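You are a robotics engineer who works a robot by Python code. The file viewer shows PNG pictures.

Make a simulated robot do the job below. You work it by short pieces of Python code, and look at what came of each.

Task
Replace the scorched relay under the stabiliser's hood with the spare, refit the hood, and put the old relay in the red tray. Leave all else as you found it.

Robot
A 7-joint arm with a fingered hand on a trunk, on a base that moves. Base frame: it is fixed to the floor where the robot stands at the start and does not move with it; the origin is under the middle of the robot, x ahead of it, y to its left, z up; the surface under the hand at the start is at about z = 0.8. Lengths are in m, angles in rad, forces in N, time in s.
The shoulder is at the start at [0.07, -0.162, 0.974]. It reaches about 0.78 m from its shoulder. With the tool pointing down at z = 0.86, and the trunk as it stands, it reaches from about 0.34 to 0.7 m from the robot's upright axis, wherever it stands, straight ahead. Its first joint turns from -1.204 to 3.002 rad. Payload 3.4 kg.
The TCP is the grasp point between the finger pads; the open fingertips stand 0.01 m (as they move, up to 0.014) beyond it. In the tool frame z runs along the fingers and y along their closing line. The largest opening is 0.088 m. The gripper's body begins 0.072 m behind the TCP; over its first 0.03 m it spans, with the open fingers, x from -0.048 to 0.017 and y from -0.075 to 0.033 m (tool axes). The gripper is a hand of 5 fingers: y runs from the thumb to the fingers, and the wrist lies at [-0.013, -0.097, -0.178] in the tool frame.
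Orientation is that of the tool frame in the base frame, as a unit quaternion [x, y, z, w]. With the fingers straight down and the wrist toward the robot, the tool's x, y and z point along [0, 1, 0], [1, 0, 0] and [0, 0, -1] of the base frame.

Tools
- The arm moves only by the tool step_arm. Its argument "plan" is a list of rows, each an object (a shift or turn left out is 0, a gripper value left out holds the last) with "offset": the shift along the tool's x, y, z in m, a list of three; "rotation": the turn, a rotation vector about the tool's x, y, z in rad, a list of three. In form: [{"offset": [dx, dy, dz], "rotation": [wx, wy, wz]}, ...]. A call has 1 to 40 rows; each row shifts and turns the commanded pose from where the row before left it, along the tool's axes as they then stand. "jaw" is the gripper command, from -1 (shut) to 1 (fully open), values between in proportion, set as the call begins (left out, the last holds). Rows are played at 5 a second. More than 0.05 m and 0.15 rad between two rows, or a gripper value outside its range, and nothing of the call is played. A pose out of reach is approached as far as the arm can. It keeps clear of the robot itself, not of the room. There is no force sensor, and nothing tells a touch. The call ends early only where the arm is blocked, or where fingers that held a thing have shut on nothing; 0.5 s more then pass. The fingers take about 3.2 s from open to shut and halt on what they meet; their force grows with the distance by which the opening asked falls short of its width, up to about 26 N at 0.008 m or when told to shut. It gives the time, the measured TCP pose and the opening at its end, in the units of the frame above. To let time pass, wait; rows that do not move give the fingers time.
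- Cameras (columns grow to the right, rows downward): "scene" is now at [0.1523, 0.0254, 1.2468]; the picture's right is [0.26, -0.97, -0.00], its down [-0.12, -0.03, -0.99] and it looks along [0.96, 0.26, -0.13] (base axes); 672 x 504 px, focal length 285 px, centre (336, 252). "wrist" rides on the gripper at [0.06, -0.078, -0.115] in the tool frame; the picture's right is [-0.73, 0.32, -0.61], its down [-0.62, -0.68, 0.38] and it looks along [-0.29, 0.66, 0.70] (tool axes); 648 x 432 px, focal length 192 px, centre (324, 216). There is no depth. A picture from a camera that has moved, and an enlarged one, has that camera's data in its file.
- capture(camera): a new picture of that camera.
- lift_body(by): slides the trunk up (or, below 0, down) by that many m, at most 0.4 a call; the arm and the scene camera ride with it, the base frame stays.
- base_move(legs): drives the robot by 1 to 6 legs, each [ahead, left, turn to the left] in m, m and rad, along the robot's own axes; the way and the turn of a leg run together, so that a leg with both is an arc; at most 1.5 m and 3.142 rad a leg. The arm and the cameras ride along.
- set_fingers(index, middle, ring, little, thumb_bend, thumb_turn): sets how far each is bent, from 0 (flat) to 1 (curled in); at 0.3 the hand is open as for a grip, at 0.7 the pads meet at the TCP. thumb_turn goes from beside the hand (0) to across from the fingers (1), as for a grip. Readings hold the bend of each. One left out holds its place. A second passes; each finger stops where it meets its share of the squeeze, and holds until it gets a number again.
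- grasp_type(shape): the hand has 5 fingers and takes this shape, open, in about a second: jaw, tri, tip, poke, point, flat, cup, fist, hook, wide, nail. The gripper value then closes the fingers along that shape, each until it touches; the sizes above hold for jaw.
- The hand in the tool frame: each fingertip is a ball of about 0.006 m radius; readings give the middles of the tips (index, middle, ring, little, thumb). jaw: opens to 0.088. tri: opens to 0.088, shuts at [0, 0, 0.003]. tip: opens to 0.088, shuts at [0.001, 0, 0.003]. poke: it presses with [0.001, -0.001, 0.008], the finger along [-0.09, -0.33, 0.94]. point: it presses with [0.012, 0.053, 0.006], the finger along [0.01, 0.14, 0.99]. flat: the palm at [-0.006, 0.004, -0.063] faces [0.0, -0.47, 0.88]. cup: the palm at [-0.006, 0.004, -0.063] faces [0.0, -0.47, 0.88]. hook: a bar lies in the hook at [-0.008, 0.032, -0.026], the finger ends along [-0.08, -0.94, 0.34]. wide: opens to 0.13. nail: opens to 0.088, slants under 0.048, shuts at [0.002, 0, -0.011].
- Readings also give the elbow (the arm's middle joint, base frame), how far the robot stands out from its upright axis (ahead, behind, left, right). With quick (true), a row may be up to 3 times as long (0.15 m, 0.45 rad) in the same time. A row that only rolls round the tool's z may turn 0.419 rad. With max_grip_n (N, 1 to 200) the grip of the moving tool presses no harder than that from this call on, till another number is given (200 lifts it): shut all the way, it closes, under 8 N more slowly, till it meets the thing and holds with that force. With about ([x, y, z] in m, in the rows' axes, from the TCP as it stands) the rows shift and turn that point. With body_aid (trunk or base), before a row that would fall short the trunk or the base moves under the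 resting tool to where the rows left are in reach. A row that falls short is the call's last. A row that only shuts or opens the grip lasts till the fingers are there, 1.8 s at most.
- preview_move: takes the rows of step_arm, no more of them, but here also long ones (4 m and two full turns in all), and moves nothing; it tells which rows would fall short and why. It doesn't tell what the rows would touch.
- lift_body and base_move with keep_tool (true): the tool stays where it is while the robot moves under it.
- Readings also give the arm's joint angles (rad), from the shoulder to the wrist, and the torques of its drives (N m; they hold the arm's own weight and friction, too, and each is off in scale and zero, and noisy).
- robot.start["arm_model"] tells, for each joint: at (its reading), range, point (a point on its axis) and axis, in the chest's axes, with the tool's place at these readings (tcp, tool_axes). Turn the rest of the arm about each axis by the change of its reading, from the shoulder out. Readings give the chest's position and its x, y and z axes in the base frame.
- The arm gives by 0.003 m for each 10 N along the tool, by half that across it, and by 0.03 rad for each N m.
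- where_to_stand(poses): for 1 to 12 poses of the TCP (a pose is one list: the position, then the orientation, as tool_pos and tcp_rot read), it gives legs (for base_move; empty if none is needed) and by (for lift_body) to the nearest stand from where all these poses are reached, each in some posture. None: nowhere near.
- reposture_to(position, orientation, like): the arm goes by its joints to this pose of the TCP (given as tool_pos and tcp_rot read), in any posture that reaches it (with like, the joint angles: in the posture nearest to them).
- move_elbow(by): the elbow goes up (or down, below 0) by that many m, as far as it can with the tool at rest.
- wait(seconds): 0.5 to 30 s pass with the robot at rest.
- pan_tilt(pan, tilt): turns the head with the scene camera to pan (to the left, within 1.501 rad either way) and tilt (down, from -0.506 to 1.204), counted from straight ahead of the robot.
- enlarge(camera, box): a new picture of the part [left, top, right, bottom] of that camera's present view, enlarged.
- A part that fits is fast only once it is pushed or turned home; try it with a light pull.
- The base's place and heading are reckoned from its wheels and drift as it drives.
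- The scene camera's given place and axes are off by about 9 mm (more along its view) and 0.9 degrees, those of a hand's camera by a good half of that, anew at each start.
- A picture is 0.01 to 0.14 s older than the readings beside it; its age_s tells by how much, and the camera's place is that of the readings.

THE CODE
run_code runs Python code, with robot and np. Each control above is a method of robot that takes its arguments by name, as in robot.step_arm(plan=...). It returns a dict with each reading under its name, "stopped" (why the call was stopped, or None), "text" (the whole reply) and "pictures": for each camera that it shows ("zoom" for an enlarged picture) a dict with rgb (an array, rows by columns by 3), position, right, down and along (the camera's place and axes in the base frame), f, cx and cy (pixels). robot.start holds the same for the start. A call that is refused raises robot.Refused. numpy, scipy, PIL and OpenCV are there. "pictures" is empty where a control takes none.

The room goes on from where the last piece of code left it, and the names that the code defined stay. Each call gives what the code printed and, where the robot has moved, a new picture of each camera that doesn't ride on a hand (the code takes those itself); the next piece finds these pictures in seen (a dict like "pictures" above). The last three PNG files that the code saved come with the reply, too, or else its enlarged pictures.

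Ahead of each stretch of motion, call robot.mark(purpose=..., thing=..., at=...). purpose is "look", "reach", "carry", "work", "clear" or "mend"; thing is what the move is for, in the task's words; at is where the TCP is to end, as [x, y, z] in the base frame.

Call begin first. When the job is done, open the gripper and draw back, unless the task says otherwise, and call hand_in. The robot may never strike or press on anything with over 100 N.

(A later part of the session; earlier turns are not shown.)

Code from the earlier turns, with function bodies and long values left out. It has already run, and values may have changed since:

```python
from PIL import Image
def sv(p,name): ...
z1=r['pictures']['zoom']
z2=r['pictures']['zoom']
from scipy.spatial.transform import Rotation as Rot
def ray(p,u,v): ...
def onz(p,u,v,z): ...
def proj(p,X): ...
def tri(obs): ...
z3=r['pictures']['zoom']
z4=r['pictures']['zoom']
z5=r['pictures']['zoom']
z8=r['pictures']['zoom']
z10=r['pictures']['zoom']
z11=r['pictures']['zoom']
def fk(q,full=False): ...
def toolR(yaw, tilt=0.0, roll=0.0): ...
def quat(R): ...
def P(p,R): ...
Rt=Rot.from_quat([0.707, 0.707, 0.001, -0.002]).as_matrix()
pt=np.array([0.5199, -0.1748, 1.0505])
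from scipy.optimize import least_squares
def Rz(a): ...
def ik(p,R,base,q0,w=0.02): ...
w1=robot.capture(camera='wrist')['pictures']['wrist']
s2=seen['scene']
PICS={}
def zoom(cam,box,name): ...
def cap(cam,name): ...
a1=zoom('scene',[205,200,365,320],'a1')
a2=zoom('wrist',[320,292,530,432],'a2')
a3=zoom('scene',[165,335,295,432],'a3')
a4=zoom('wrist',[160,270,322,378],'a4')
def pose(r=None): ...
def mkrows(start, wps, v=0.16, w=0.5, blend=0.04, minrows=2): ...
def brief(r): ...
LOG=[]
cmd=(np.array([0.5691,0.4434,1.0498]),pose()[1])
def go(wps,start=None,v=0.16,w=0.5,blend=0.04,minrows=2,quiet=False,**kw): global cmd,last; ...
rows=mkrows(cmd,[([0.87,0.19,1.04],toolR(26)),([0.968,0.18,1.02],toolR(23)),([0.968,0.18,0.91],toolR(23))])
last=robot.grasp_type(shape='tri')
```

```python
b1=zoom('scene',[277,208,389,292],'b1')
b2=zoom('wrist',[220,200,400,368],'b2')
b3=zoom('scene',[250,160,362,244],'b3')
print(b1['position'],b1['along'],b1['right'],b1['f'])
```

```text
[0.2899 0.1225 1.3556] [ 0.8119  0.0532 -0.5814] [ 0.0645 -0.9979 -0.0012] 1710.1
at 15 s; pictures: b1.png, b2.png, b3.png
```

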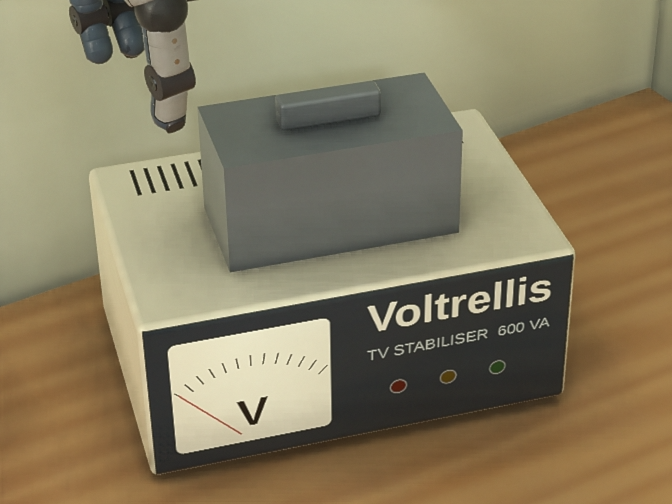

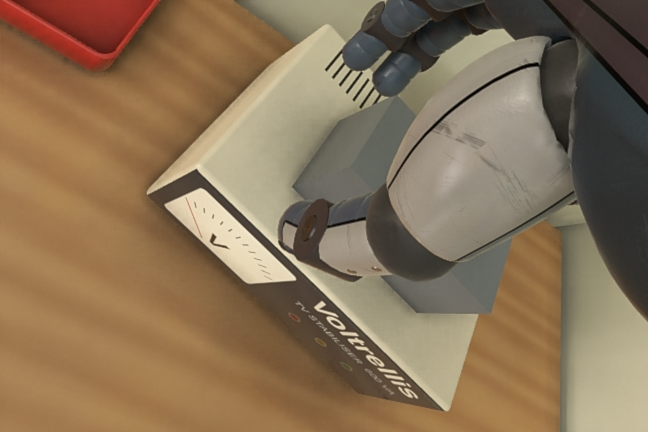

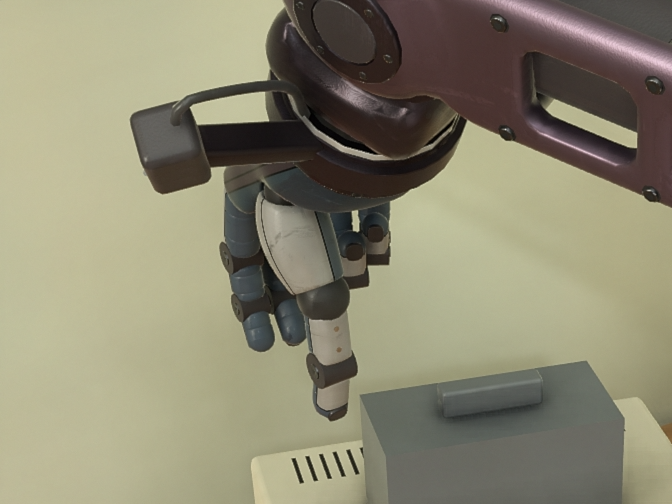

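```python
OBS=[]   # (camera, state id, picture, name, u, v, sigma px)
STATE={} # state id -> (tool pos, tool R, tips)
def add(cam,sid,pic,d,sig=1.5):
    for k,uv in d.items(): OBS.append((cam,sid,pic,k,uv[0],uv[1],uv[2] if len(uv)>2 else sig))
def setstate(sid,r): STATE[sid]=(*pose(r),np.array(r['fingertips']))
setstate('0a',robot.start); STATE['0b']=(pt,Rt,np.array(robot.start['fingertips'])); setstate('a',a1['state']); setstate('b',b1['state'])
add('scene','0a',z1,dict(hFTL=(234,144),hFTR=(437,138),hBTR=(416,105),hBTL=(226,111),hFBL=(235,243),hFBR=(436,236),lampR=(375.5,371.5),lampY=(421.5,369.5),lampG=(467.5,367.5),pTL=(153,275.5),pTR=(534,260.5),pBR=(531,409),pBL=(154,427),nTip=(177,344),nBase=(232,397)))
add('scene','0b',z3,dict(hFTL=(204,108),hFTR=(461,93),hBTR=(438,55),hBTL=(191,68),hFBL=(210,247),hFBR=(455,232),lampR=(378,401),lampY=(430.5,397),lampG=(483.5,393.5),pTL=(111,285),pTR=(570,254.5),pBR=(552,440),pBL=(127,472),nTip=(145,372),nBase=(213,435)))
add('wrist','0b',z4,dict(hFTR=(434,118,2.5),hBTR=(449,78),hFBL=(190,51),hFBR=(394,211),lampR=(283.5,282),lampY=(325,311),lampG=(364,338),pTR=(453,294),pBR=(402,404),pBL=(53,169),nTip=(84,99),nBase=(139,202)))
add('scene','0a',z2,dict(sTF=(332,206),sTL=(282,174),sTR=(383,186),sTB=(332,155),sBF=(330,293),dF=(324,395),dL=(165,276),dR=(491,319)),2)
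add('scene','0b',z8,dict(sTF=(359,181),sTL=(320,158),sTR=(411,163),sTB=(372,141),sBF=(334,264),dF=(311,337),dL=(192,258),dR=(475,278)),2)
add('wrist','0b',z5,dict(sTF=(338,180),sTL=(328,133),sTR=(395,190),sTB=(386,147),sBF=(295,228),dF=(217,286),dL=(197,136),dR=(406,309)),2)
add('scene','0b',z11,dict(f0=(160,259,4),f1=(222,267,4),f2=(297,255,4),f4=(345,443,7)))
add('wrist','0b',z10,dict(f0=(286,68,2),f1=(312,92,2),f2=(344,110,2),f4=(174,366,8)))
add('scene','a',a1,dict(hFBL=(465,220),hFTL=(459,145),hBTL=(442,106),pTL=(404,263),pBL=(414,362),nTip=(426,306),nBase=(472,334),lampR=(582.5,301)))
add('wrist','a',a2,dict(hFBL=(337,372),hFTL=(443,409),hBTL=(464,330),hBBL=(367,305),pTL=(275,320),pBL=(165,285),nTip=(229,325),nBase=(207,361)))
add('scene','a',a3,dict(plR=(167,452,3),plB=(217,216,3),plW=(397,161,3)))
add('wrist','a',a4,dict(plR=(63,244,3),plB=(336,161,3),plW=(390,340,3)))
add('scene','b',b1,dict(hFTL=(223,166),hFTR=(461.5,129.5),hBTR=(425,73),hBTL=(198,106),hFBL=(230,271.5),hFBR=(459,232),lampR=(398.5,386),lampY=(448,376.5),lampG=(497.5,367),pTL=(142,332),pTR=(574,254),pBR=(562,393),pBL=(157,474),nTip=(175,394),nBase=(241,433.5)))
add('scene','b',b3,dict(f0=(261,338,2),f1=(292,333,2),f4=(329,406,3)))
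add('wrist','b',b2,dict(hFBL=(292,186),hBBL=(340,120),hBTL=(398,96),hFBR=(418,312),hFTR=(491,314),lampR=(294.5,317.5),lampY=(321,342.5),lampG=(346,367),pTL=(198,169),pTR=(444,410),pBL=(149,195),pBR=(360,393,3),nTip=(186,197),nBase=(201,238),f0=(360,53,2),f1=(390,80,2)))
def corr(p,e,e2=None,drift=None,df=0):
    Rc=np.array([p['right'],p['down'],p['along']],float).T;o=np.array(p['position'],float)
    o=o+Rc@e[:3];Rc=Rc@Rot.from_rotvec(e[3:6]).as_matrix()
    if e2 is not None: o=o+Rc@e2[:3];Rc=Rc@Rot.from_rotvec(e2[3:]).as_matrix()
    if drift is not None:
        Rd=Rot.from_rotvec([0,0,drift[2]]).as_matrix();o=Rd@o+np.r_[drift[:2],0];Rc=Rd@Rc
    q=dict(p);q.update(position=o,right=Rc[:,0],down=Rc[:,1],along=Rc[:,2],f=p['f']*(1+df));return q
def BA(verbose=True,k1sig=1e-6,fsig=1e-6,extra=None):
    global E,PTS,EG,DR
    cnt={}
    for o in OBS: cnt.setdefault(o[3],[]).append(o)
    names=[k for k in cnt if not(k[0]=='f' and k[1:].isdigit()) and len(cnt[k])>1]
    groups=sorted({(o[0],o[1]) for o in OBS}); sids=sorted(STATE)
    X0=np.array([PTS[k] if k in globals().get('PTS',{}) else tri([(o[2],o[4],o[5]) for o in cnt[k]])[0] for k in names])
    ng=len(groups);ns=len(sids)
    pics={}
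    for o in OBS:
        if o[3] in names or (o[3][0]=='f' and o[3][1:].isdigit()): pics.setdefault(id(o[2]),[]).append(o)
    def un(x): return dict(scene=x[:8],wrist=x[8:16]),x[16:19],x[19:19+6*ng].reshape(-1,6),x[19+6*ng:19+6*ng+3*ns].reshape(-1,3),x[19+6*ng+3*ns:].reshape(-1,3)
    def f(x,det=False):
        e,dr,eg,es,X=un(x);res=[];lab=[]
        for os_ in pics.values():
            cam,sid,p=os_[0][:3]
            q=corr(p,e[cam],eg[groups.index((cam,sid))],dr if sid[0]=='0' else None,e[cam][6])
            for o in os_:
                if o[3] in names: Y=X[names.index(o[3])]
                else:
                    tp,tR,tips=STATE[sid];Y=tp+tR@tips[int(o[3][1:])]+es[sids.index(sid)]
                    if sid[0]=='0': Y=Rot.from_rotvec([0,0,dr[2]]).apply(Y)+np.r_[dr[:2],0]
                c=np.array([q['cx'],q['cy']]);uv=proj(q,Y)-c;uv=uv*(1+e[cam][7]*(uv@uv)/q['f']**2)+c
                res.append((uv-np.array(o[4:6]))/o[6]);lab.append((cam,sid,o[3]))
        if det: return res,lab
        pri=[e['scene']/np.array([.007,.007,.012,.012,.012,.012,fsig,k1sig]),e['wrist']/np.array([.004,.004,.006,.007,.007,.007,fsig,k1sig]),dr/np.array([.008,.008,.015]),(eg/np.array([.001,.001,.001,.0015,.0015,.0015])).ravel(),es.ravel()/0.0008]
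        if extra: pri.append(extra(dict(zip(names,X))))
        return np.concatenate(res+pri)
    s=least_squares(f,np.r_[np.zeros(19+6*ng+3*ns),X0.ravel()],x_scale='jac',loss='soft_l1',f_scale=2)
    E,DR,eg,es,X=un(s.x);PTS=dict(zip(names,X));EG=dict(zip(groups,eg))
    if verbose:
        print('cost',s.cost,'n',len(s.fun)-len(s.x));print(E,DR)
        res,lab=f(s.x,True)
        print([(l,np.round(r_,1)) for r_,l in zip(res,lab) if np.abs(r_).max()>2])
BA();print(PTS)
BA(k1sig=0.05,fsig=0.02);print(PTS)
```

```text
cost 26.62768535745881 n 179
{'scene': array([ 0.0043,  0.0021, -0.0104, -0.0022, -0.0023,  0.0048, -0.    ,
        0.    ]), 'wrist': array([ 0.0034,  0.0003,  0.0008, -0.0028, -0.0052, -0.0029, -0.    ,
       -0.    ])} [0.0029 0.0027 0.0035]
[]
{'hFTL': array([0.9165, 0.2188, 0.9533]), 'hFTR': array([0.9545, 0.1132, 0.9529]), 'hBTR': array([1.0033, 0.1316, 0.9543]), 'hBTL': array([0.9683, 0.2372, 0.9531]), 'hFBL': array([0.9161, 0.2186, 0.8964]), 'hFBR': array([0.9546, 0.1132, 0.8963]), 'lampR': array([0.9123, 0.1398, 0.8343]), 'lampY': array([0.9209, 0.1162, 0.8343]), 'lampG': array([0.9292, 0.0924, 0.8344]), 'pTL': array([0.8725, 0.2525, 0.8932]), 'pTR': array([0.9426, 0.0593, 0.8937]), 'pBR': array([0.9426, 0.0591, 0.8084]), 'pBL': array([0.8729, 0.2526, 0.8082]), 'nTip': array([0.8762, 0.241 , 0.8548]), 'nBase': array([0.8862, 0.2133, 0.8233]), 'sTF': array([ 0.7882, -0.1262,  0.8551]), 'sTL': array([ 0.804 , -0.1122,  0.8554]), 'sTR': array([ 0.8042, -0.1463,  0.8565]), 'sTB': array([ 0.8211, -0.1328,  0.856 ]), 'sBF': array([ 0.7878, -0.1266,  0.8202]), 'dF': array([ 0.7454, -0.1175,  0.8109]), 'dL': array([ 0.8036, -0.0733,  0.8069]), 'dR': array([ 0.8057, -0.1854,  0.8093]), 'hBBL': array([0.9684, 0.2377, 0.8972]), 'plR': array([0.5046, 0.39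  , 0.8034]), 'plB': array([0.5915, 0.41  , 0.8046]), 'plW': array([0.6187, 0.345 , 0.8066])}
cost 26.41275914901846 n 179
{'scene': array([ 0.0043,  0.002 , -0.01  , -0.0022, -0.0022,  0.0047, -0.0012,
        0.0004]), 'wrist': array([ 0.0034,  0.0001,  0.0019, -0.0035, -0.0053, -0.003 , -0.0039,
       -0.0003])} [0.0032 0.0023 0.0039]
[]
{'hFTL': array([0.9163, 0.2187, 0.9536]), 'hFTR': array([0.9542, 0.1131, 0.9531]), 'hBTR': array([1.003 , 0.1315, 0.9546]), 'hBTL': array([0.968 , 0.2371, 0.9535]), 'hFBL': array([0.9158, 0.2185, 0.8967]), 'hFBR': array([0.9542, 0.1131, 0.8967]), 'lampR': array([0.9118, 0.1397, 0.8347]), 'lampY': array([0.9204, 0.116 , 0.8348]), 'lampG': array([0.9287, 0.0923, 0.8349]), 'pTL': array([0.8723, 0.2524, 0.8935]), 'pTR': array([0.9421, 0.0592, 0.8941]), 'pBR': array([0.9419, 0.059 , 0.809 ]), 'pBL': array([0.8725, 0.2524, 0.8086]), 'nTip': array([0.876 , 0.2409, 0.8551]), 'nBase': array([0.8858, 0.2131, 0.8237]), 'sTF': array([ 0.788 , -0.1262,  0.8556]), 'sTL': array([ 0.8037, -0.1122,  0.8559]), 'sTR': array([ 0.8039, -0.1462,  0.857 ]), 'sTB': array([ 0.8209, -0.1328,  0.8565]), 'sBF': array([ 0.7875, -0.1266,  0.8207]), 'dF': array([ 0.7452, -0.1175,  0.8115]), 'dL': array([ 0.8032, -0.0733,  0.8075]), 'dR': array([ 0.8054, -0.1854,  0.8098]), 'hBBL': array([0.9679, 0.2376, 0.8976]), 'plR': array([0.5046, 0.39  , 0.8031]), 'plB': array([0.5915, 0.41  , 0.8046]), 'plW': array([0.6187, 0.345 , 0.8065])}
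at 15 s; pictures: none, as the robot has not moved
```

```python
BA(False)
def C(p,sid=None,cam=None):
    cam=cam or p['cam']
    return corr(p,E[cam],EG.get((cam,sid)),DR if sid and sid[0]=='0' else None,E[cam][6])
hc=(PTS['hFTL']+PTS['hFTR']+PTS['hBTL']+PTS['hBTR'])/4
ua=np.array([np.cos(np.radians(20)),np.sin(np.radians(20)),0]);ub=np.array([-ua[1],ua[0],0])
def loc(X): d=np.array(X)-hc; return np.array([d@ua,d@ub,X[2]])
def onplane(p,u,v,X0,n):
    o,d=ray(p,u,v);return o+d*((X0-o)@n)/(d@n)
print(hc)
for p,uvs in [(C(b1,'b'),[(281,129),(381,115)]),(C(z3,'0b','scene'),[(272,85),(379,79)]),(C(z4,'0b','wrist'),[(383,45)])]:
    for uv in uvs: print(loc(onz(p,*uv,hc[2])))
for p,uvs in [(C(z3,'0b','scene'),[(325,41)]),(C(b1,'b'),[(328,88)])]:
    for uv in uvs: print('top back',loc(onplane(p,*uv,hc+ua*0.005,ua)))
robot.mark(purpose='reach',thing="stabiliser's hood",at=[0.961,0.175,0.965])
go([([0.958,0.176,1.005],toolR(20)),([0.9607,0.1752,0.985],toolR(20))],v=0.14,blend=0.03,jaw=-0.15)
c1=zoom('scene',[272,185,384,269],'c1')
c2=zoom('wrist',[180,160,420,400],'c2')
```

```text
[0.9606 0.1752 0.9534]
[-0.003   0.0236  0.9534]
[-0.0044 -0.0239  0.9534]
[-0.0032  0.0235  0.9534]
[-0.0028 -0.0241  0.9534]
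[-0.0016 -0.0227  0.9534]
top back [ 0.005  -0.0012  0.9672]
top back [ 0.005  -0.0013  0.9664]
t 16.4 stopped None p [0.961  0.1749 0.9879] yaw 20.1 z [ 0.0049 -0.0034 -1.    ] w 0.0367 
 bend [0.53, 0.53, 0.95, 0.96, 0.54, 1.0] q [1.991, 1.326, -2.056, 0.922, 1.477, -0.951, 0.356] tq [6.91, -5.56, 3.94, -0.4, -0.15, 0.61, -0.04] 
 tips [[0.0066, 0.025, 0.0031], [-0.0069, 0.0256, 0.0029], [-0.0208, -0.006, -0.0463], [-0.0307, -0.0069, -0.0528], [-0.0015, -0.0249, 0.0018]] elbow [0.6443, -0.0032, 1.1641] chest [0.1666, 0.0728, 1.1337]
 err [ 0.0003 -0.0003  0.0029] [-0.0034 -0.0049  0.0019]
at 16 s; pictures: scene, c1.png, c2.png
```

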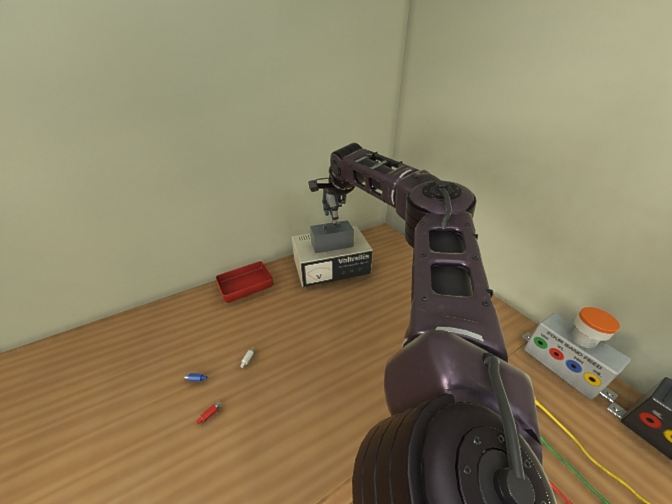

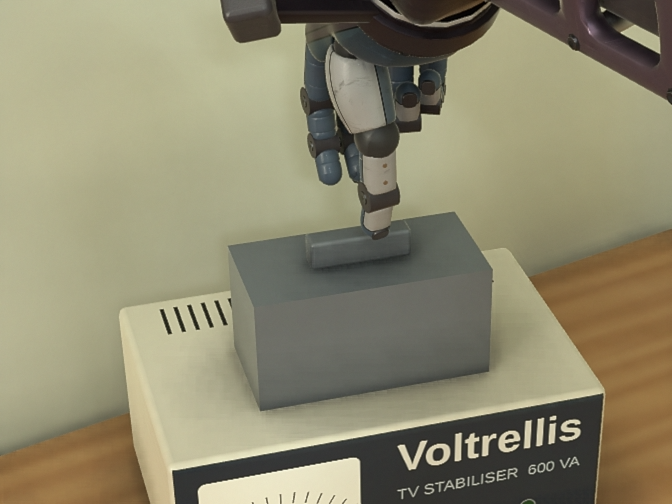

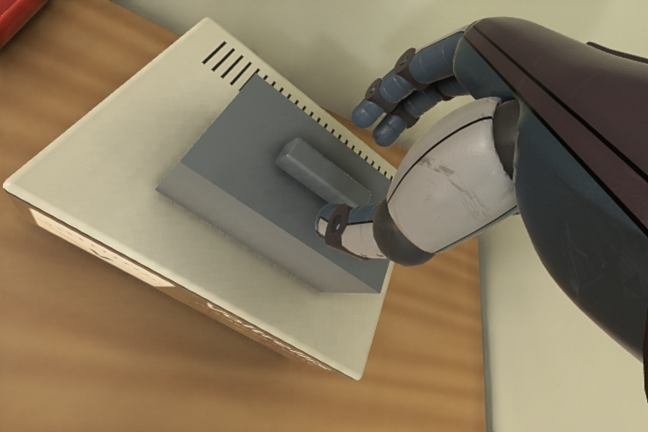

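```python
setstate('c',last)
add('wrist','c',c2,dict(hFBL=(155.5,189),hFTL=(181,163),hBTL=(256,73),hFTR=(380,293),hFBR=(321,292,2.5),f0=(362,117,2),f1=(384,134,2),pTR=(357,380,2.5),pTL=(4,189,2.5)),1.2)
add('scene','c',c1,dict(hFTL=(253,305),hFTR=(492,268.5),hBTR=(455,212),hBTL=(228.5,246),hFBL=(260,410),hFBR=(489.5,371),pTL=(172.5,470),pTR=(604,393),f0=(329,173,2),f4=(376,226,3)))
BA()
hc=(PTS['hFTL']+PTS['hFTR']+PTS['hBTL']+PTS['hBTR'])/4;print(hc)
for k in PTS:
    if k[0] in 'hp': print(k,loc(PTS[k]))
print(EG)
from PIL import ImageDraw
def box(c,R,d):
    c=np.array(c);V=[c+R@(np.array([i,j,k])*np.array(d)/2) for i in(-1,1) for j in(-1,1) for k in(-1,1)]
    return [(V[a],V[b]) for a in range(8) for b in range(a+1,8) if bin(a^b).count('1')==1]
def draw(p,segs,name,pts=(),sc=1,col=(255,255,0)):
    im=Image.fromarray(np.array(p['rgb']).astype(np.uint8));im=im.resize((im.width*sc,im.height*sc),Image.BICUBIC);d=ImageDraw.Draw(im)
    for a,b in segs: d.line([tuple(proj(p,a)*sc),tuple(proj(p,b)*sc)],fill=col,width=1)
    for X in pts:
        u,v=proj(p,X)*sc;d.ellipse([u-2,v-2,u+2,v+2],outline=(255,0,0))
    im.save(name)
segs=box(hc-[0,0,0.0285],Rz(20),[0.055,0.112,0.057])+box(hc+[0,0,0.007],Rz(20),[0.010,0.048,0.014])
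tp,tR=pose();tips=[tp+tR@np.array(f) for f in last['fingertips']]
draw(C(c2,'c'),segs,'o1.png',tips,2);draw(C(c1,'c'),segs,'o2.png',tips,2)
```

```text
cost 32.12604134708177 n 217
{'scene': array([ 0.0047,  0.002 , -0.0101, -0.002 , -0.0026,  0.0049, -0.    ,
        0.    ]), 'wrist': array([ 0.004 ,  0.0003,  0.0009, -0.0034, -0.0056, -0.0027, -0.    ,
       -0.    ])} [0.0033 0.0028 0.0039]
[(('wrist', '0b', 'hFTR'), array([-1.8, -2.1]))]
[0.9602 0.1752 0.9539]
hFTL [-0.0271  0.056   0.954 ]
hFTR [-0.027  -0.056   0.9533]
hBTR [ 0.0257 -0.0556  0.9546]
hBTL [0.0284 0.0556 0.9536]
hFBL [-0.0267  0.0559  0.8968]
hFBR [-0.027  -0.0561  0.8969]
pTL [-0.0562  0.1026  0.8938]
pTR [-0.0566 -0.1026  0.8942]
pBR [-0.0567 -0.1027  0.8091]
pBL [-0.056   0.1026  0.8089]
hBBL [0.0286 0.056  0.8977]
plR [-0.3545  0.3573  0.8036]
plB [-0.266   0.3465  0.805 ]
plW [-0.2627  0.2761  0.807 ]
{('scene', '0a'): array([ 0.0003,  0.0002,  0.0002, -0.0001,  0.0006, -0.0001]), ('scene', '0b'): array([ 0.    , -0.0001, -0.0003,  0.    ,  0.    , -0.0003]), ('scene', 'a'): array([-0.0001,  0.0001, -0.    , -0.0001, -0.0003,  0.0002]), ('scene', 'b'): array([-0.    , -0.0001,  0.0001, -0.    , -0.0002,  0.0004]), ('scene', 'c'): array([-0.    , -0.    , -0.    ,  0.0001, -0.0002, -0.    ]), ('wrist', '0b'): array([-0.001 , -0.0007,  0.0002,  0.0007, -0.0007,  0.0004]), ('wrist', 'a'): array([-0.0001,  0.0001, -0.0002, -0.0002, -0.0002,  0.0002]), ('wrist', 'b'): array([ 0.0005,  0.0005, -0.0003, -0.0004,  0.0002, -0.0005]), ('wrist', 'c'): array([ 0.0008,  0.0001,  0.0003, -0.0002,  0.0004, -0.0002])}
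at 16 s; pictures: o1.png, o2.png
```

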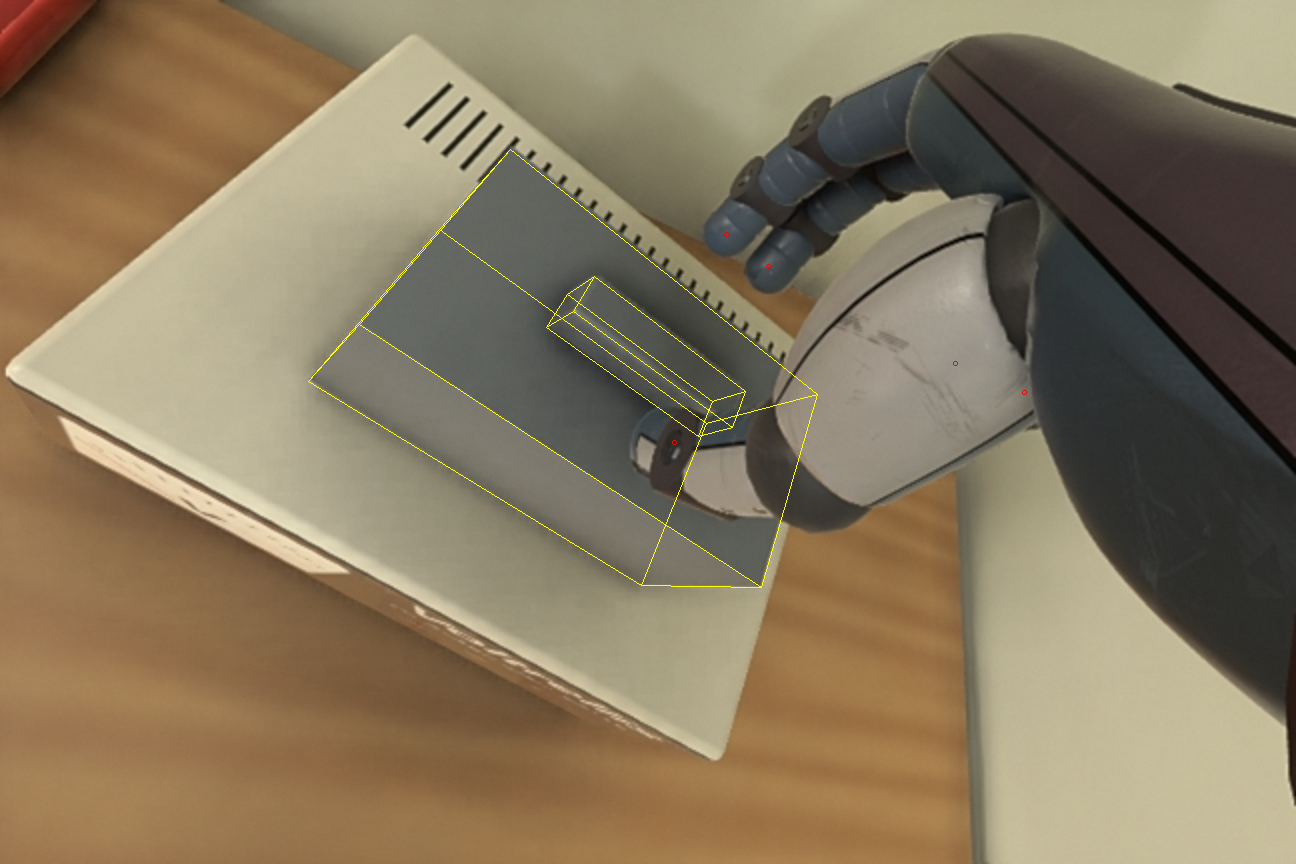

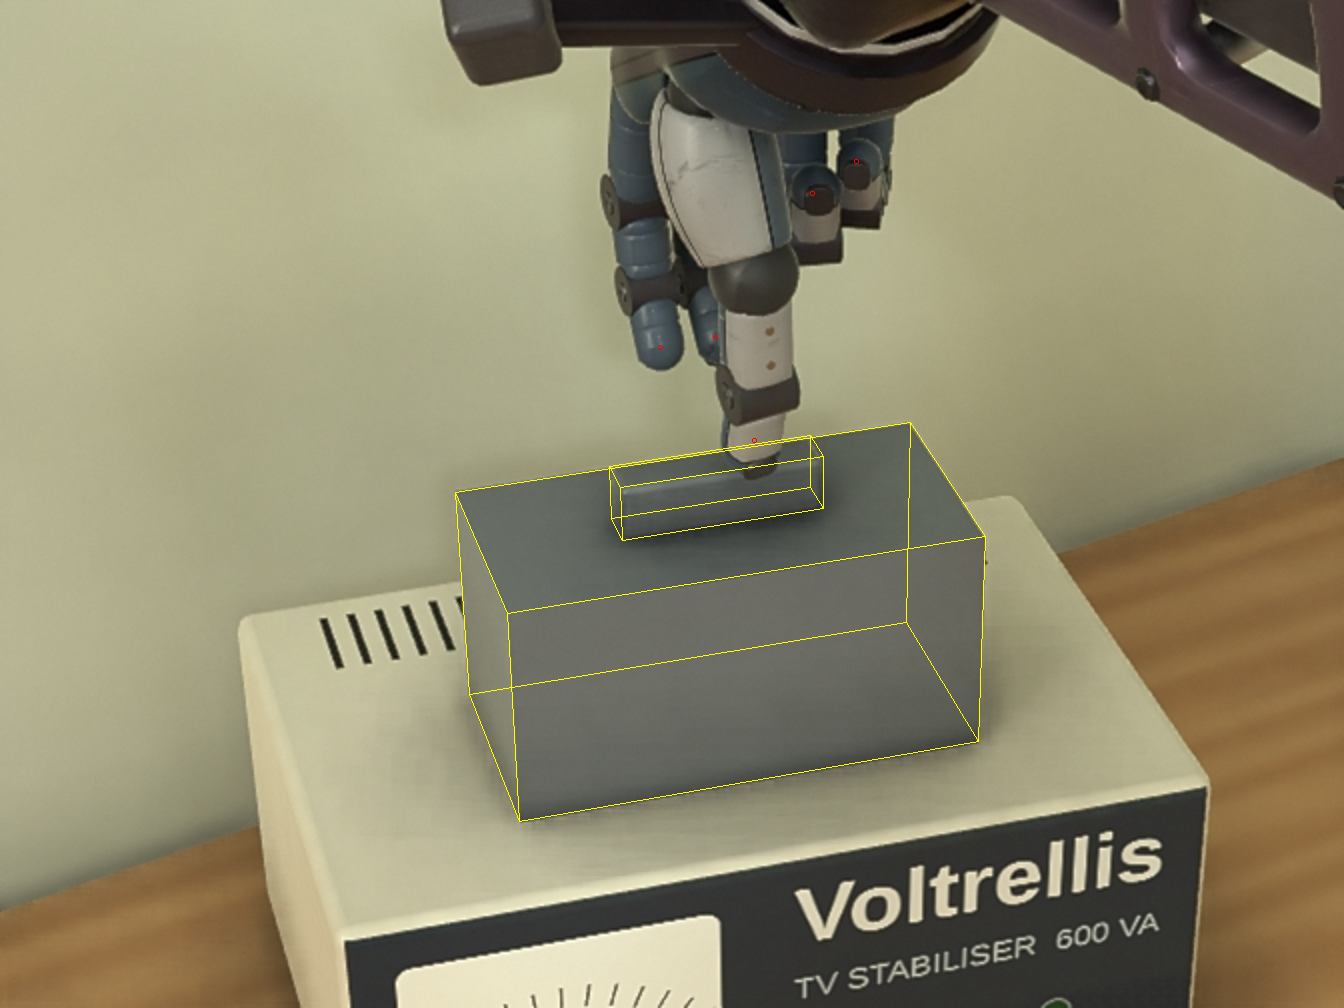

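```python
cmd=(cmd[0]+[0.0001,-0.0001,0.0025],Rot.from_rotvec([-0.002,-0.004,0.001]).as_matrix()@cmd[1])
robot.mark(purpose='reach',thing="stabiliser's hood",at=[0.9602,0.1752,0.9648])
go([([0.9604,0.1753,0.9648],toolR(20))],v=0.05)
last=robot.step_arm(plan=[{}],jaw=-1,max_grip_n=18); brief(last)
d1=zoom('scene',[272,185,384,269],'d1')
d2=zoom('wrist',[180,160,420,400],'d2')
```

```text
t 17.4 stopped None p [0.9591 0.1765 0.9657] yaw 20.1 z [-0.0049  0.0034 -1.    ] w 0.0367 
 bend [0.53, 0.53, 0.95, 0.96, 0.54, 1.0] q [1.927, 1.33, -2.056, 0.927, 1.506, -0.895, 0.367] tq [7.75, -4.73, 3.85, -0.25, -0.14, 0.47, -0.03] 
 tips [[0.0066, 0.025, 0.0031], [-0.0069, 0.0256, 0.0029], [-0.0208, -0.006, -0.0463], [-0.0307, -0.0069, -0.0528], [-0.0015, -0.0249, 0.0018]] elbow [0.6451, 0.0001, 1.1554] chest [0.1668, 0.0727, 1.1337]
 err [-0.0013  0.0012  0.0009] [0.0034 0.0049 0.0019]
t 19.5 stopped None p [0.9605 0.1766 0.964 ] yaw 20.1 z [-0.0049  0.0034 -1.    ] w 0.0069 
 bend [0.66, 0.67, 0.98, 0.99, 0.65, 1.0] q [1.925, 1.33, -2.056, 0.923, 1.508, -0.892, 0.367] tq [6.62, -4.26, 3.47, -0.53, 0.06, 0.03, -0.09] 
 tips [[0.0074, 0.0088, 0.0041], [-0.0075, 0.0086, 0.0042], [-0.0208, -0.0061, -0.0506], [-0.0301, -0.0067, -0.0562], [0.0005, -0.0104, 0.0019]] elbow [0.6435, 0.0027, 1.1552] chest [0.1671, 0.073, 1.1337]
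at 20 s; pictures: scene, d1.png, d2.png
```

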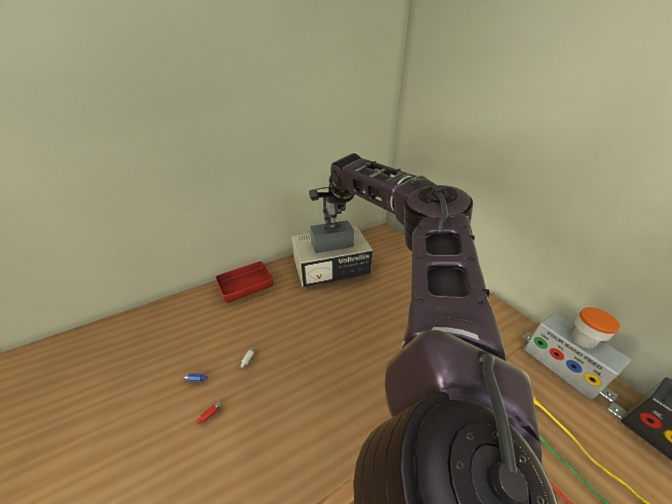

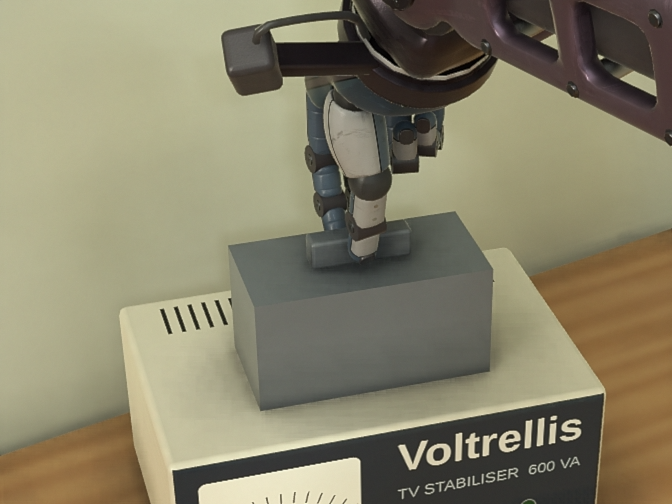

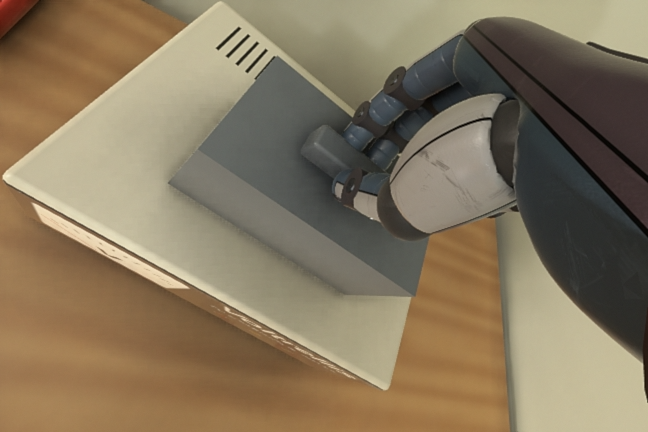

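```python
hood_grasp=(cmd,pose())
robot.mark(purpose='carry',thing="stabiliser's hood",at=[0.9604,0.1753,1.035])
go([([0.9604,0.1753,1.035],toolR(20))],v=0.04)
e1=zoom('scene',[272,185,384,269],'e1')
e2=zoom('wrist',[180,160,420,400],'e2')
```

```text
t 21.2 stopped stopped in row 7: the held thing left the tool; the commanded pose is now the measured one p [0.9588 0.1757 1.0087] yaw 20.2 z [-0.0038  0.0051 -1.    ] w 0.0 
 bend [0.7, 0.71, 0.96, 0.97, 0.7, 1.0] q [2.014, 1.316, -2.002, 0.899, 1.466, -1.018, 0.325] tq [6.8, -6.9, 3.82, -0.72, -0.01, 0.49, -0.09] 
 tips [[0.0072, 0.0048, 0.0035], [-0.0072, 0.0005, 0.0034], [-0.021, -0.0061, -0.0474], [-0.0317, -0.0069, -0.0528], [0.0014, -0.0027, 0.0016]] elbow [0.6416, 0.0006, 1.1675] chest [0.1665, 0.0726, 1.1337]
 err [-0.0016  0.0004 -0.0263] [0.0051 0.0038 0.0036]
at 21 s; pictures: scene, e1.png, e2.png
```

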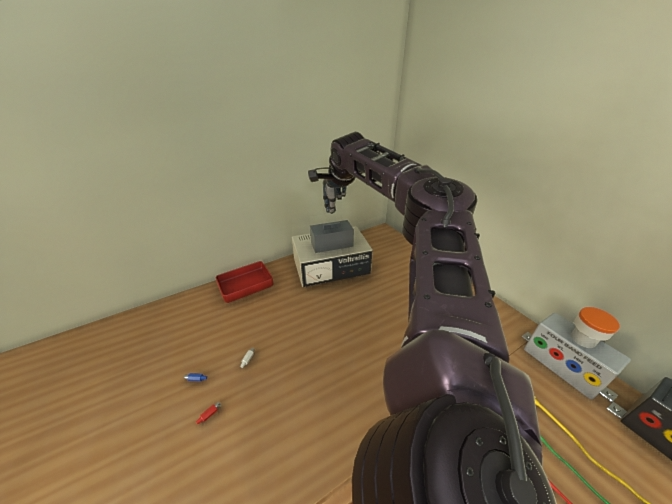

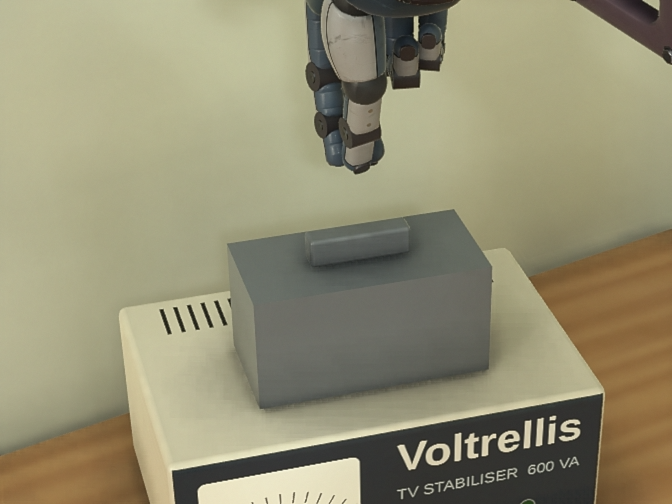

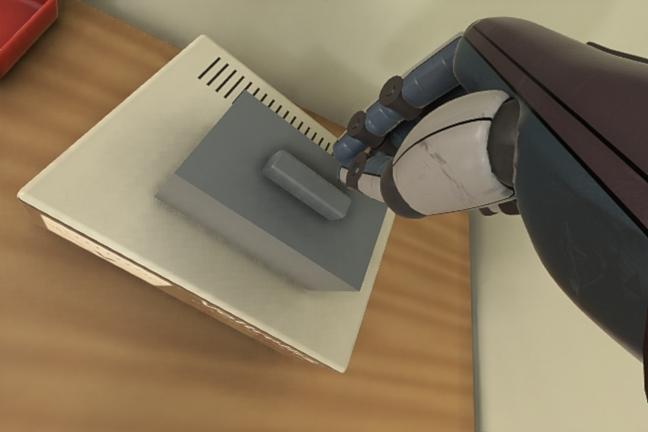

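```python
cmd=pose()
setstate('e',last);setstate('d',d2['state'])
e3=zoom('wrist',[185,195,335,295],'e3')
A=np.array(d1['rgb'])[190:430,210:510];B=np.array(e1['rgb'])[190:430,210:510]
Image.fromarray(np.hstack([A,B]).astype(np.uint8)).resize((1800,720),Image.BICUBIC).save('o1.png')
segs=box(hc-[0,0,0.0285],Rz(20),[0.055,0.112,0.057])+box(hc+[0,0,0.007],Rz(20),[0.010,0.048,0.014])
draw(C(e2),segs,'o2.png',[PTS['pTL'],PTS['pTR']],2)
```

```text
at 21 s; pictures: e3.png, o1.png, o2.png
```

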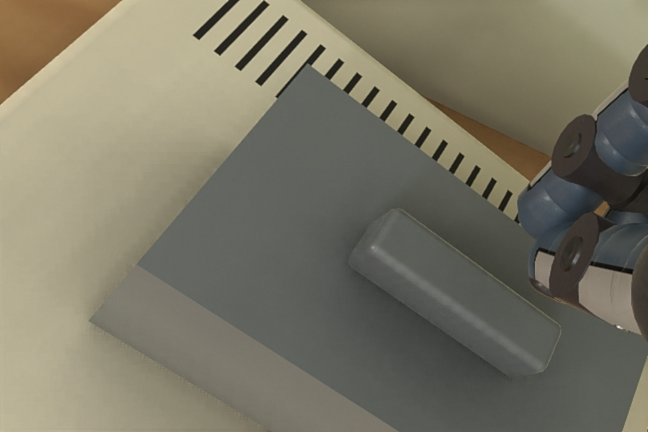

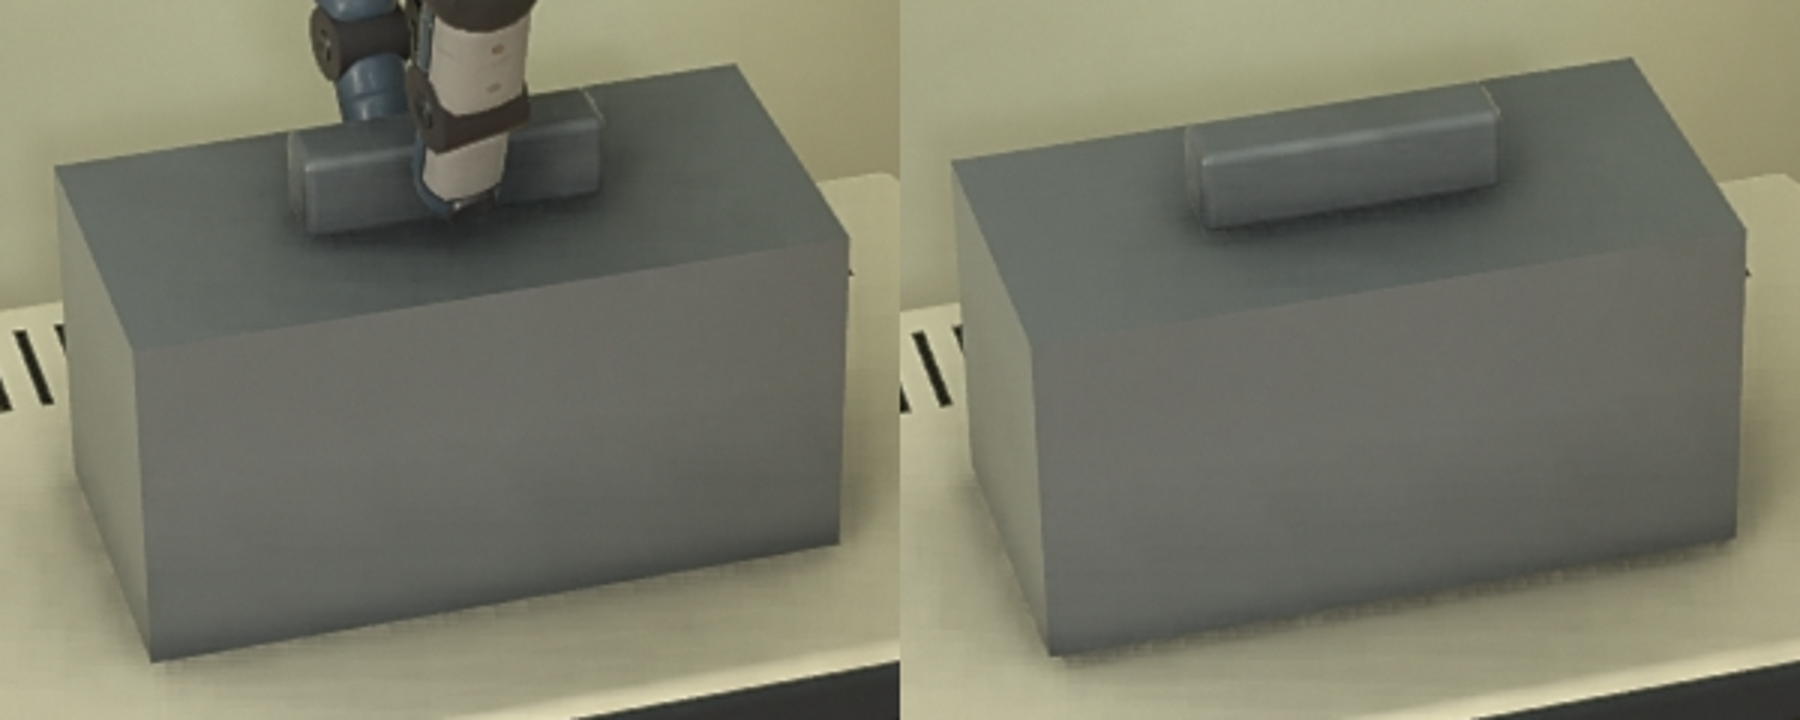

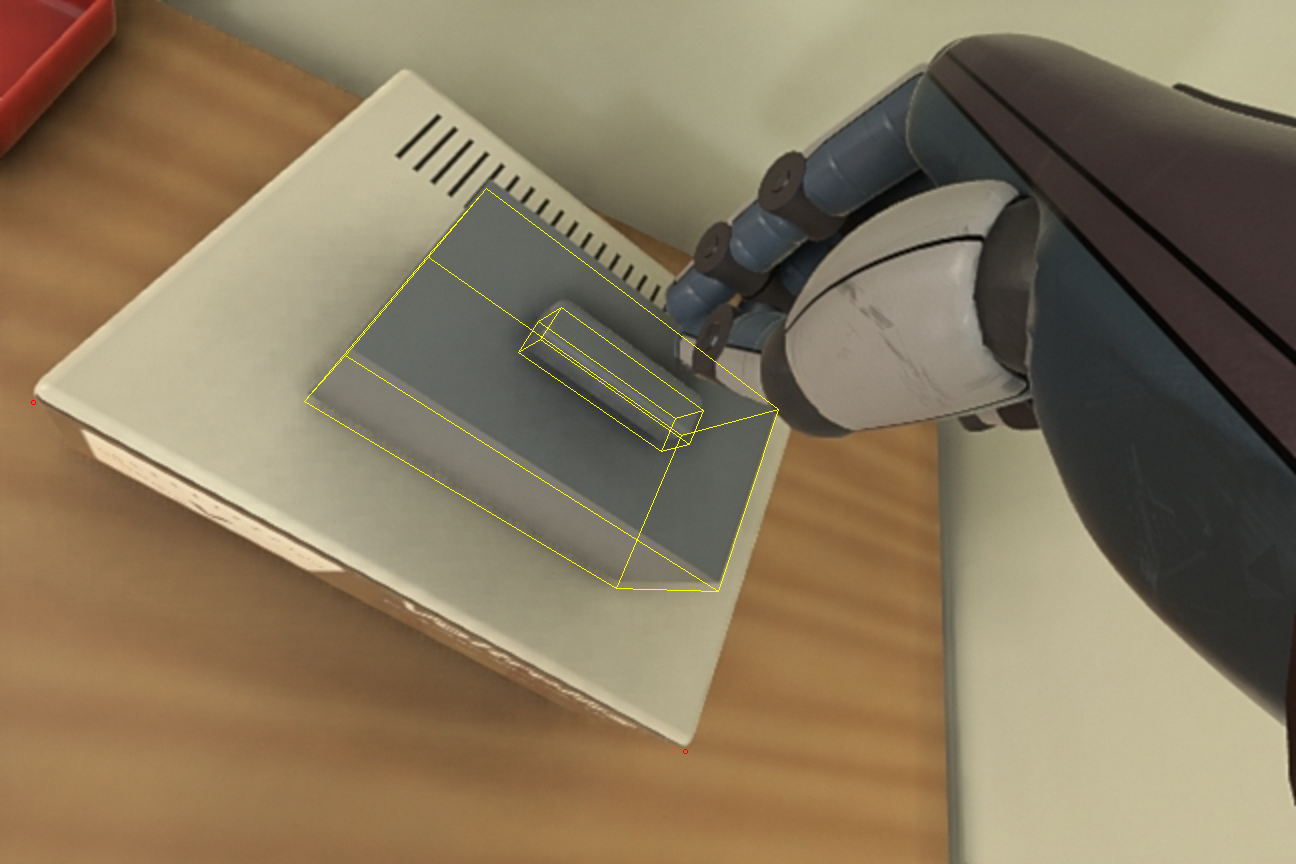

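```python
robot.mark(purpose='mend',thing="stabiliser's hood",at=[0.959,0.179,0.935])
last=robot.grasp_type(shape='jaw'); brief(last)
g=hc+ub*0.004+ua*0.0005
go([([g[0],g[1],0.935],toolR(20))],v=0.08,max_grip_n=200)
f0=zoom('wrist',[180,160,420,400],'f0')
last=robot.step_arm(plan=[{},{},{}],jaw=-1); brief(last)
f1=zoom('scene',[272,185,384,269],'f1')
f2=zoom('wrist',[180,160,420,400],'f2')
```

```text
t 22.1 stopped None p [0.9589 0.1758 1.0082] yaw 20.2 z [-0.0049  0.0034 -1.    ] w 0.0822 
 bend [0.34, 0.34, 0.37, 0.44, 0.34, 0.98] q [2.012, 1.316, -2.002, 0.899, 1.466, -1.018, 0.325] tq [7.44, -6.42, 3.89, -0.1, -0.12, 0.61, -0.08] 
 tips [[0.006, 0.0437, 0.0031], [-0.0094, 0.0462, 0.0048], [-0.0245, 0.0421, 0.0013], [-0.0361, 0.0376, -0.0108], [-0.0004, -0.0476, 0.0018]] elbow [0.6416, 0.0006, 1.1675] chest [0.1667, 0.0727, 1.1337]
t 23.9 stopped None p [0.9593 0.1799 0.9343] yaw 20.1 z [-0.0066  0.0046 -1.    ] w 0.0809 
 bend [0.32, 0.3, 0.3, 0.34, 0.34, 0.98] q [1.796, 1.321, -2.011, 0.911, 1.527, -0.817, 0.382] tq [7.37, -3.94, 3.87, -1.07, -0.1, 0.55, -0.08] 
 tips [[0.005, 0.0489, 0.0023], [-0.0089, 0.0496, 0.004], [-0.0232, 0.0502, 0.0015], [-0.0357, 0.0442, -0.0144], [0.0002, -0.0494, 0.001]] elbow [0.6455, -0.0003, 1.1456] chest [0.1667, 0.0727, 1.1337]
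 err [ 0.      0.0007 -0.0007] [0.0046 0.0066 0.0019]
t 27.1 stopped None p [0.9606 0.1794 0.9347] yaw 20.2 z [-0.0066  0.0046 -1.    ] w 0.0441 
 bend [0.48, 0.48, 0.48, 0.5, 0.51, 1.0] q [1.798, 1.321, -2.011, 0.913, 1.527, -0.819, 0.382] tq [6.84, -3.74, 3.64, -0.87, 0.03, 0.39, -0.05] 
 tips [[0.0047, 0.0311, 0.0029], [-0.0087, 0.0314, 0.004], [-0.0232, 0.0302, -0.0007], [-0.0364, 0.031, -0.0098], [0.0005, -0.0317, 0.0025]] elbow [0.6455, -0.0003, 1.1456] chest [0.1668, 0.0728, 1.1337]
at 27 s; pictures: scene, f0.png, f1.png, f2.png
```

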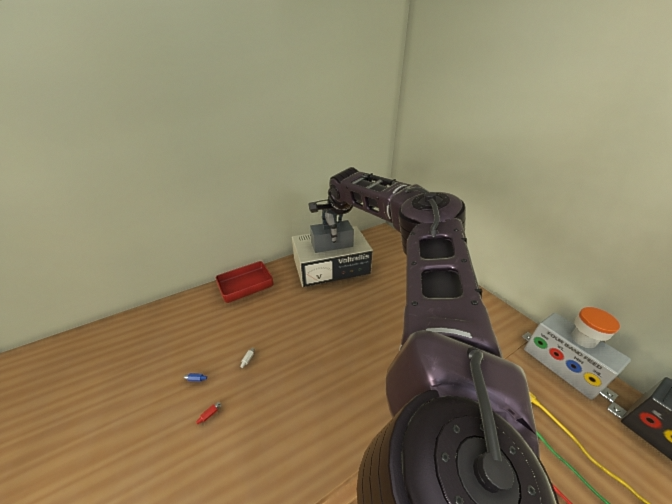

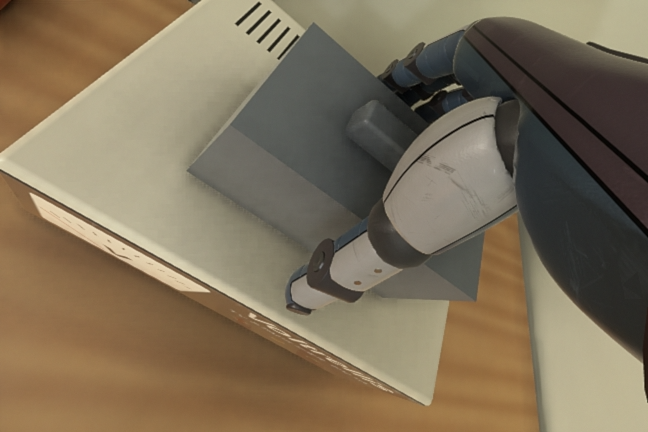

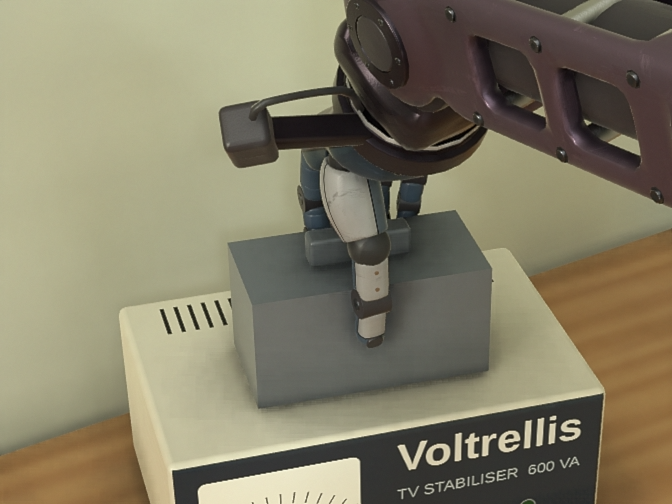

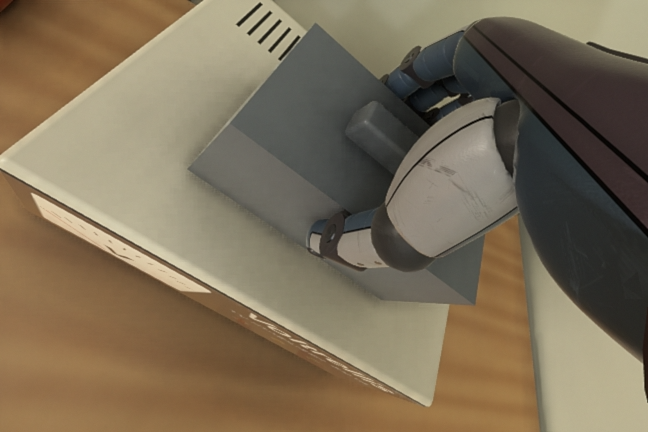

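```python
hood_grasp=(cmd,pose())
robot.mark(purpose='work',thing="stabiliser's hood",at=[float(g[0]),float(g[1]),1.005])
go([([g[0],g[1],0.953],toolR(20))],v=0.012)
g1=zoom('scene',[272,185,384,269],'g1')
g2=zoom('wrist',[180,160,420,400],'g2')
```

```text
t 29.3 stopped None p [0.9596 0.1797 0.9522] yaw 20.2 z [-0.0066  0.0046 -1.    ] w 0.0431 
 bend [0.48, 0.48, 0.48, 0.5, 0.53, 1.0] q [1.838, 1.326, -1.99, 0.916, 1.499, -0.871, 0.375] tq [7.99, -4.64, 4.34, -0.9, -0.01, 0.51, -0.12] 
 tips [[0.0047, 0.0311, 0.0029], [-0.0087, 0.0314, 0.004], [-0.0232, 0.0302, -0.0007], [-0.036, 0.0302, -0.0105], [0.0005, -0.0317, 0.0025]] elbow [0.6437, 0.0027, 1.152] chest [0.1667, 0.0726, 1.1337]
 err [ 0.0003  0.0005 -0.0008] [0.0046 0.0066 0.0036]
at 29 s; pictures: scene, g1.png, g2.png
```

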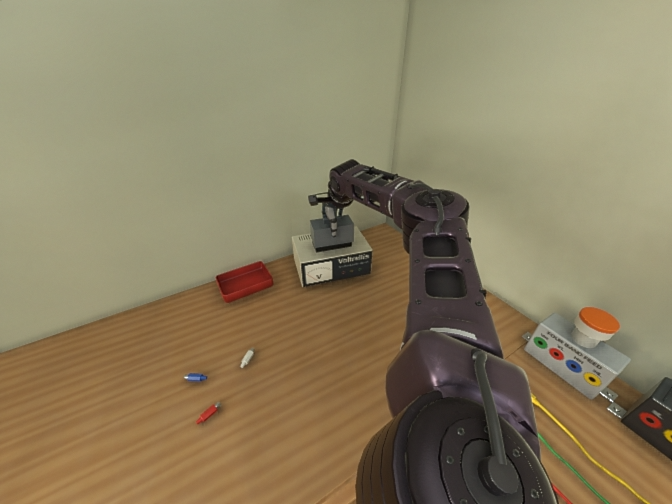

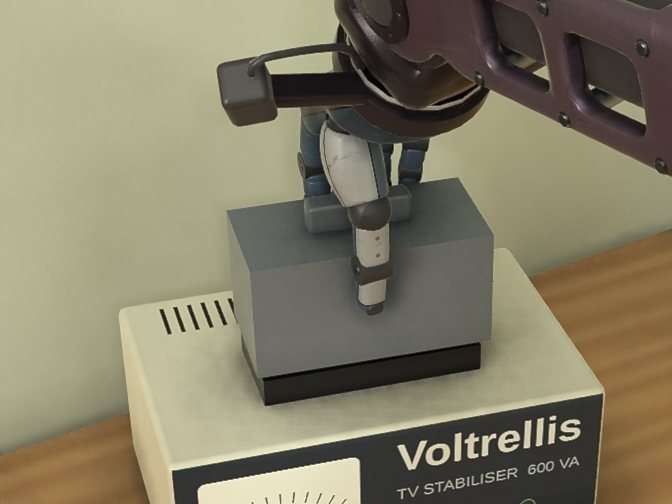

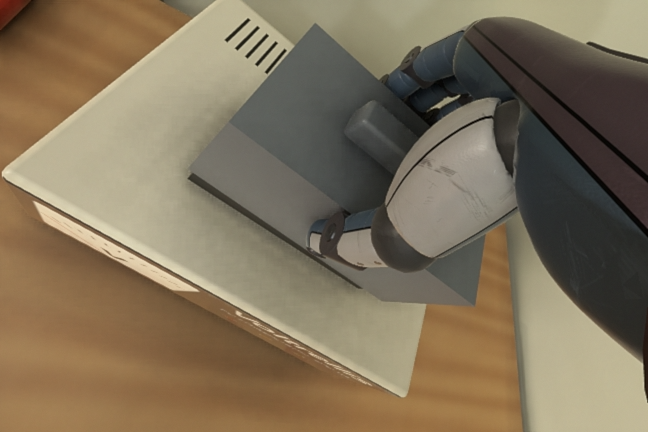

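```python
park=np.array([0.745,0.235,0.8375])
robot.mark(purpose='carry',thing="stabiliser's hood",at=[float(x) for x in park])
wp=[([g[0],g[1],1.025],toolR(20)),([0.80,0.22,1.01],toolR(20)),([park[0],park[1],0.93],toolR(20)),([park[0],park[1],0.848],toolR(20))]
print(robot.preview_move(plan=mkrows(cmd,wp,0.11,0.5,0.025))['text'])
go(wp,v=0.11,blend=0.025)
h1=zoom('scene',[277,208,389,292],'h1')
h2=cap('wrist','h2')
```

```text
every row is in reach
fingertips at the last pose, as now bent (base frame): [[0.773, 0.25, 0.845], [0.777, 0.237, 0.845], [0.782, 0.224, 0.848], [0.786, 0.211, 0.858], [0.715, 0.224, 0.845]]
t 33.9 stopped None p [0.7444 0.2353 0.848 ] yaw 20.1 z [-0.0007 -0.0044 -1.    ] w 0.0429 
 bend [0.48, 0.48, 0.48, 0.5, 0.55, 1.0] q [1.649, 1.503, -2.053, 1.991, 0.702, -1.082, 1.534] tq [5.29, -1.03, 4.76, 0.34, -0.49, -0.01, -0.02] 
 tips [[0.0039, 0.03, 0.0026], [-0.0089, 0.03, 0.0031], [-0.0232, 0.0302, -0.0007], [-0.036, 0.0302, -0.0105], [-0.0011, -0.0315, 0.0017]] elbow [0.6317, -0.0496, 1.1266] chest [0.1663, 0.0728, 1.1337]
 err [-0.0006  0.0003  0.    ] [-0.0044  0.0007  0.0019]
at 34 s; pictures: scene, h1.png, h2.png
```

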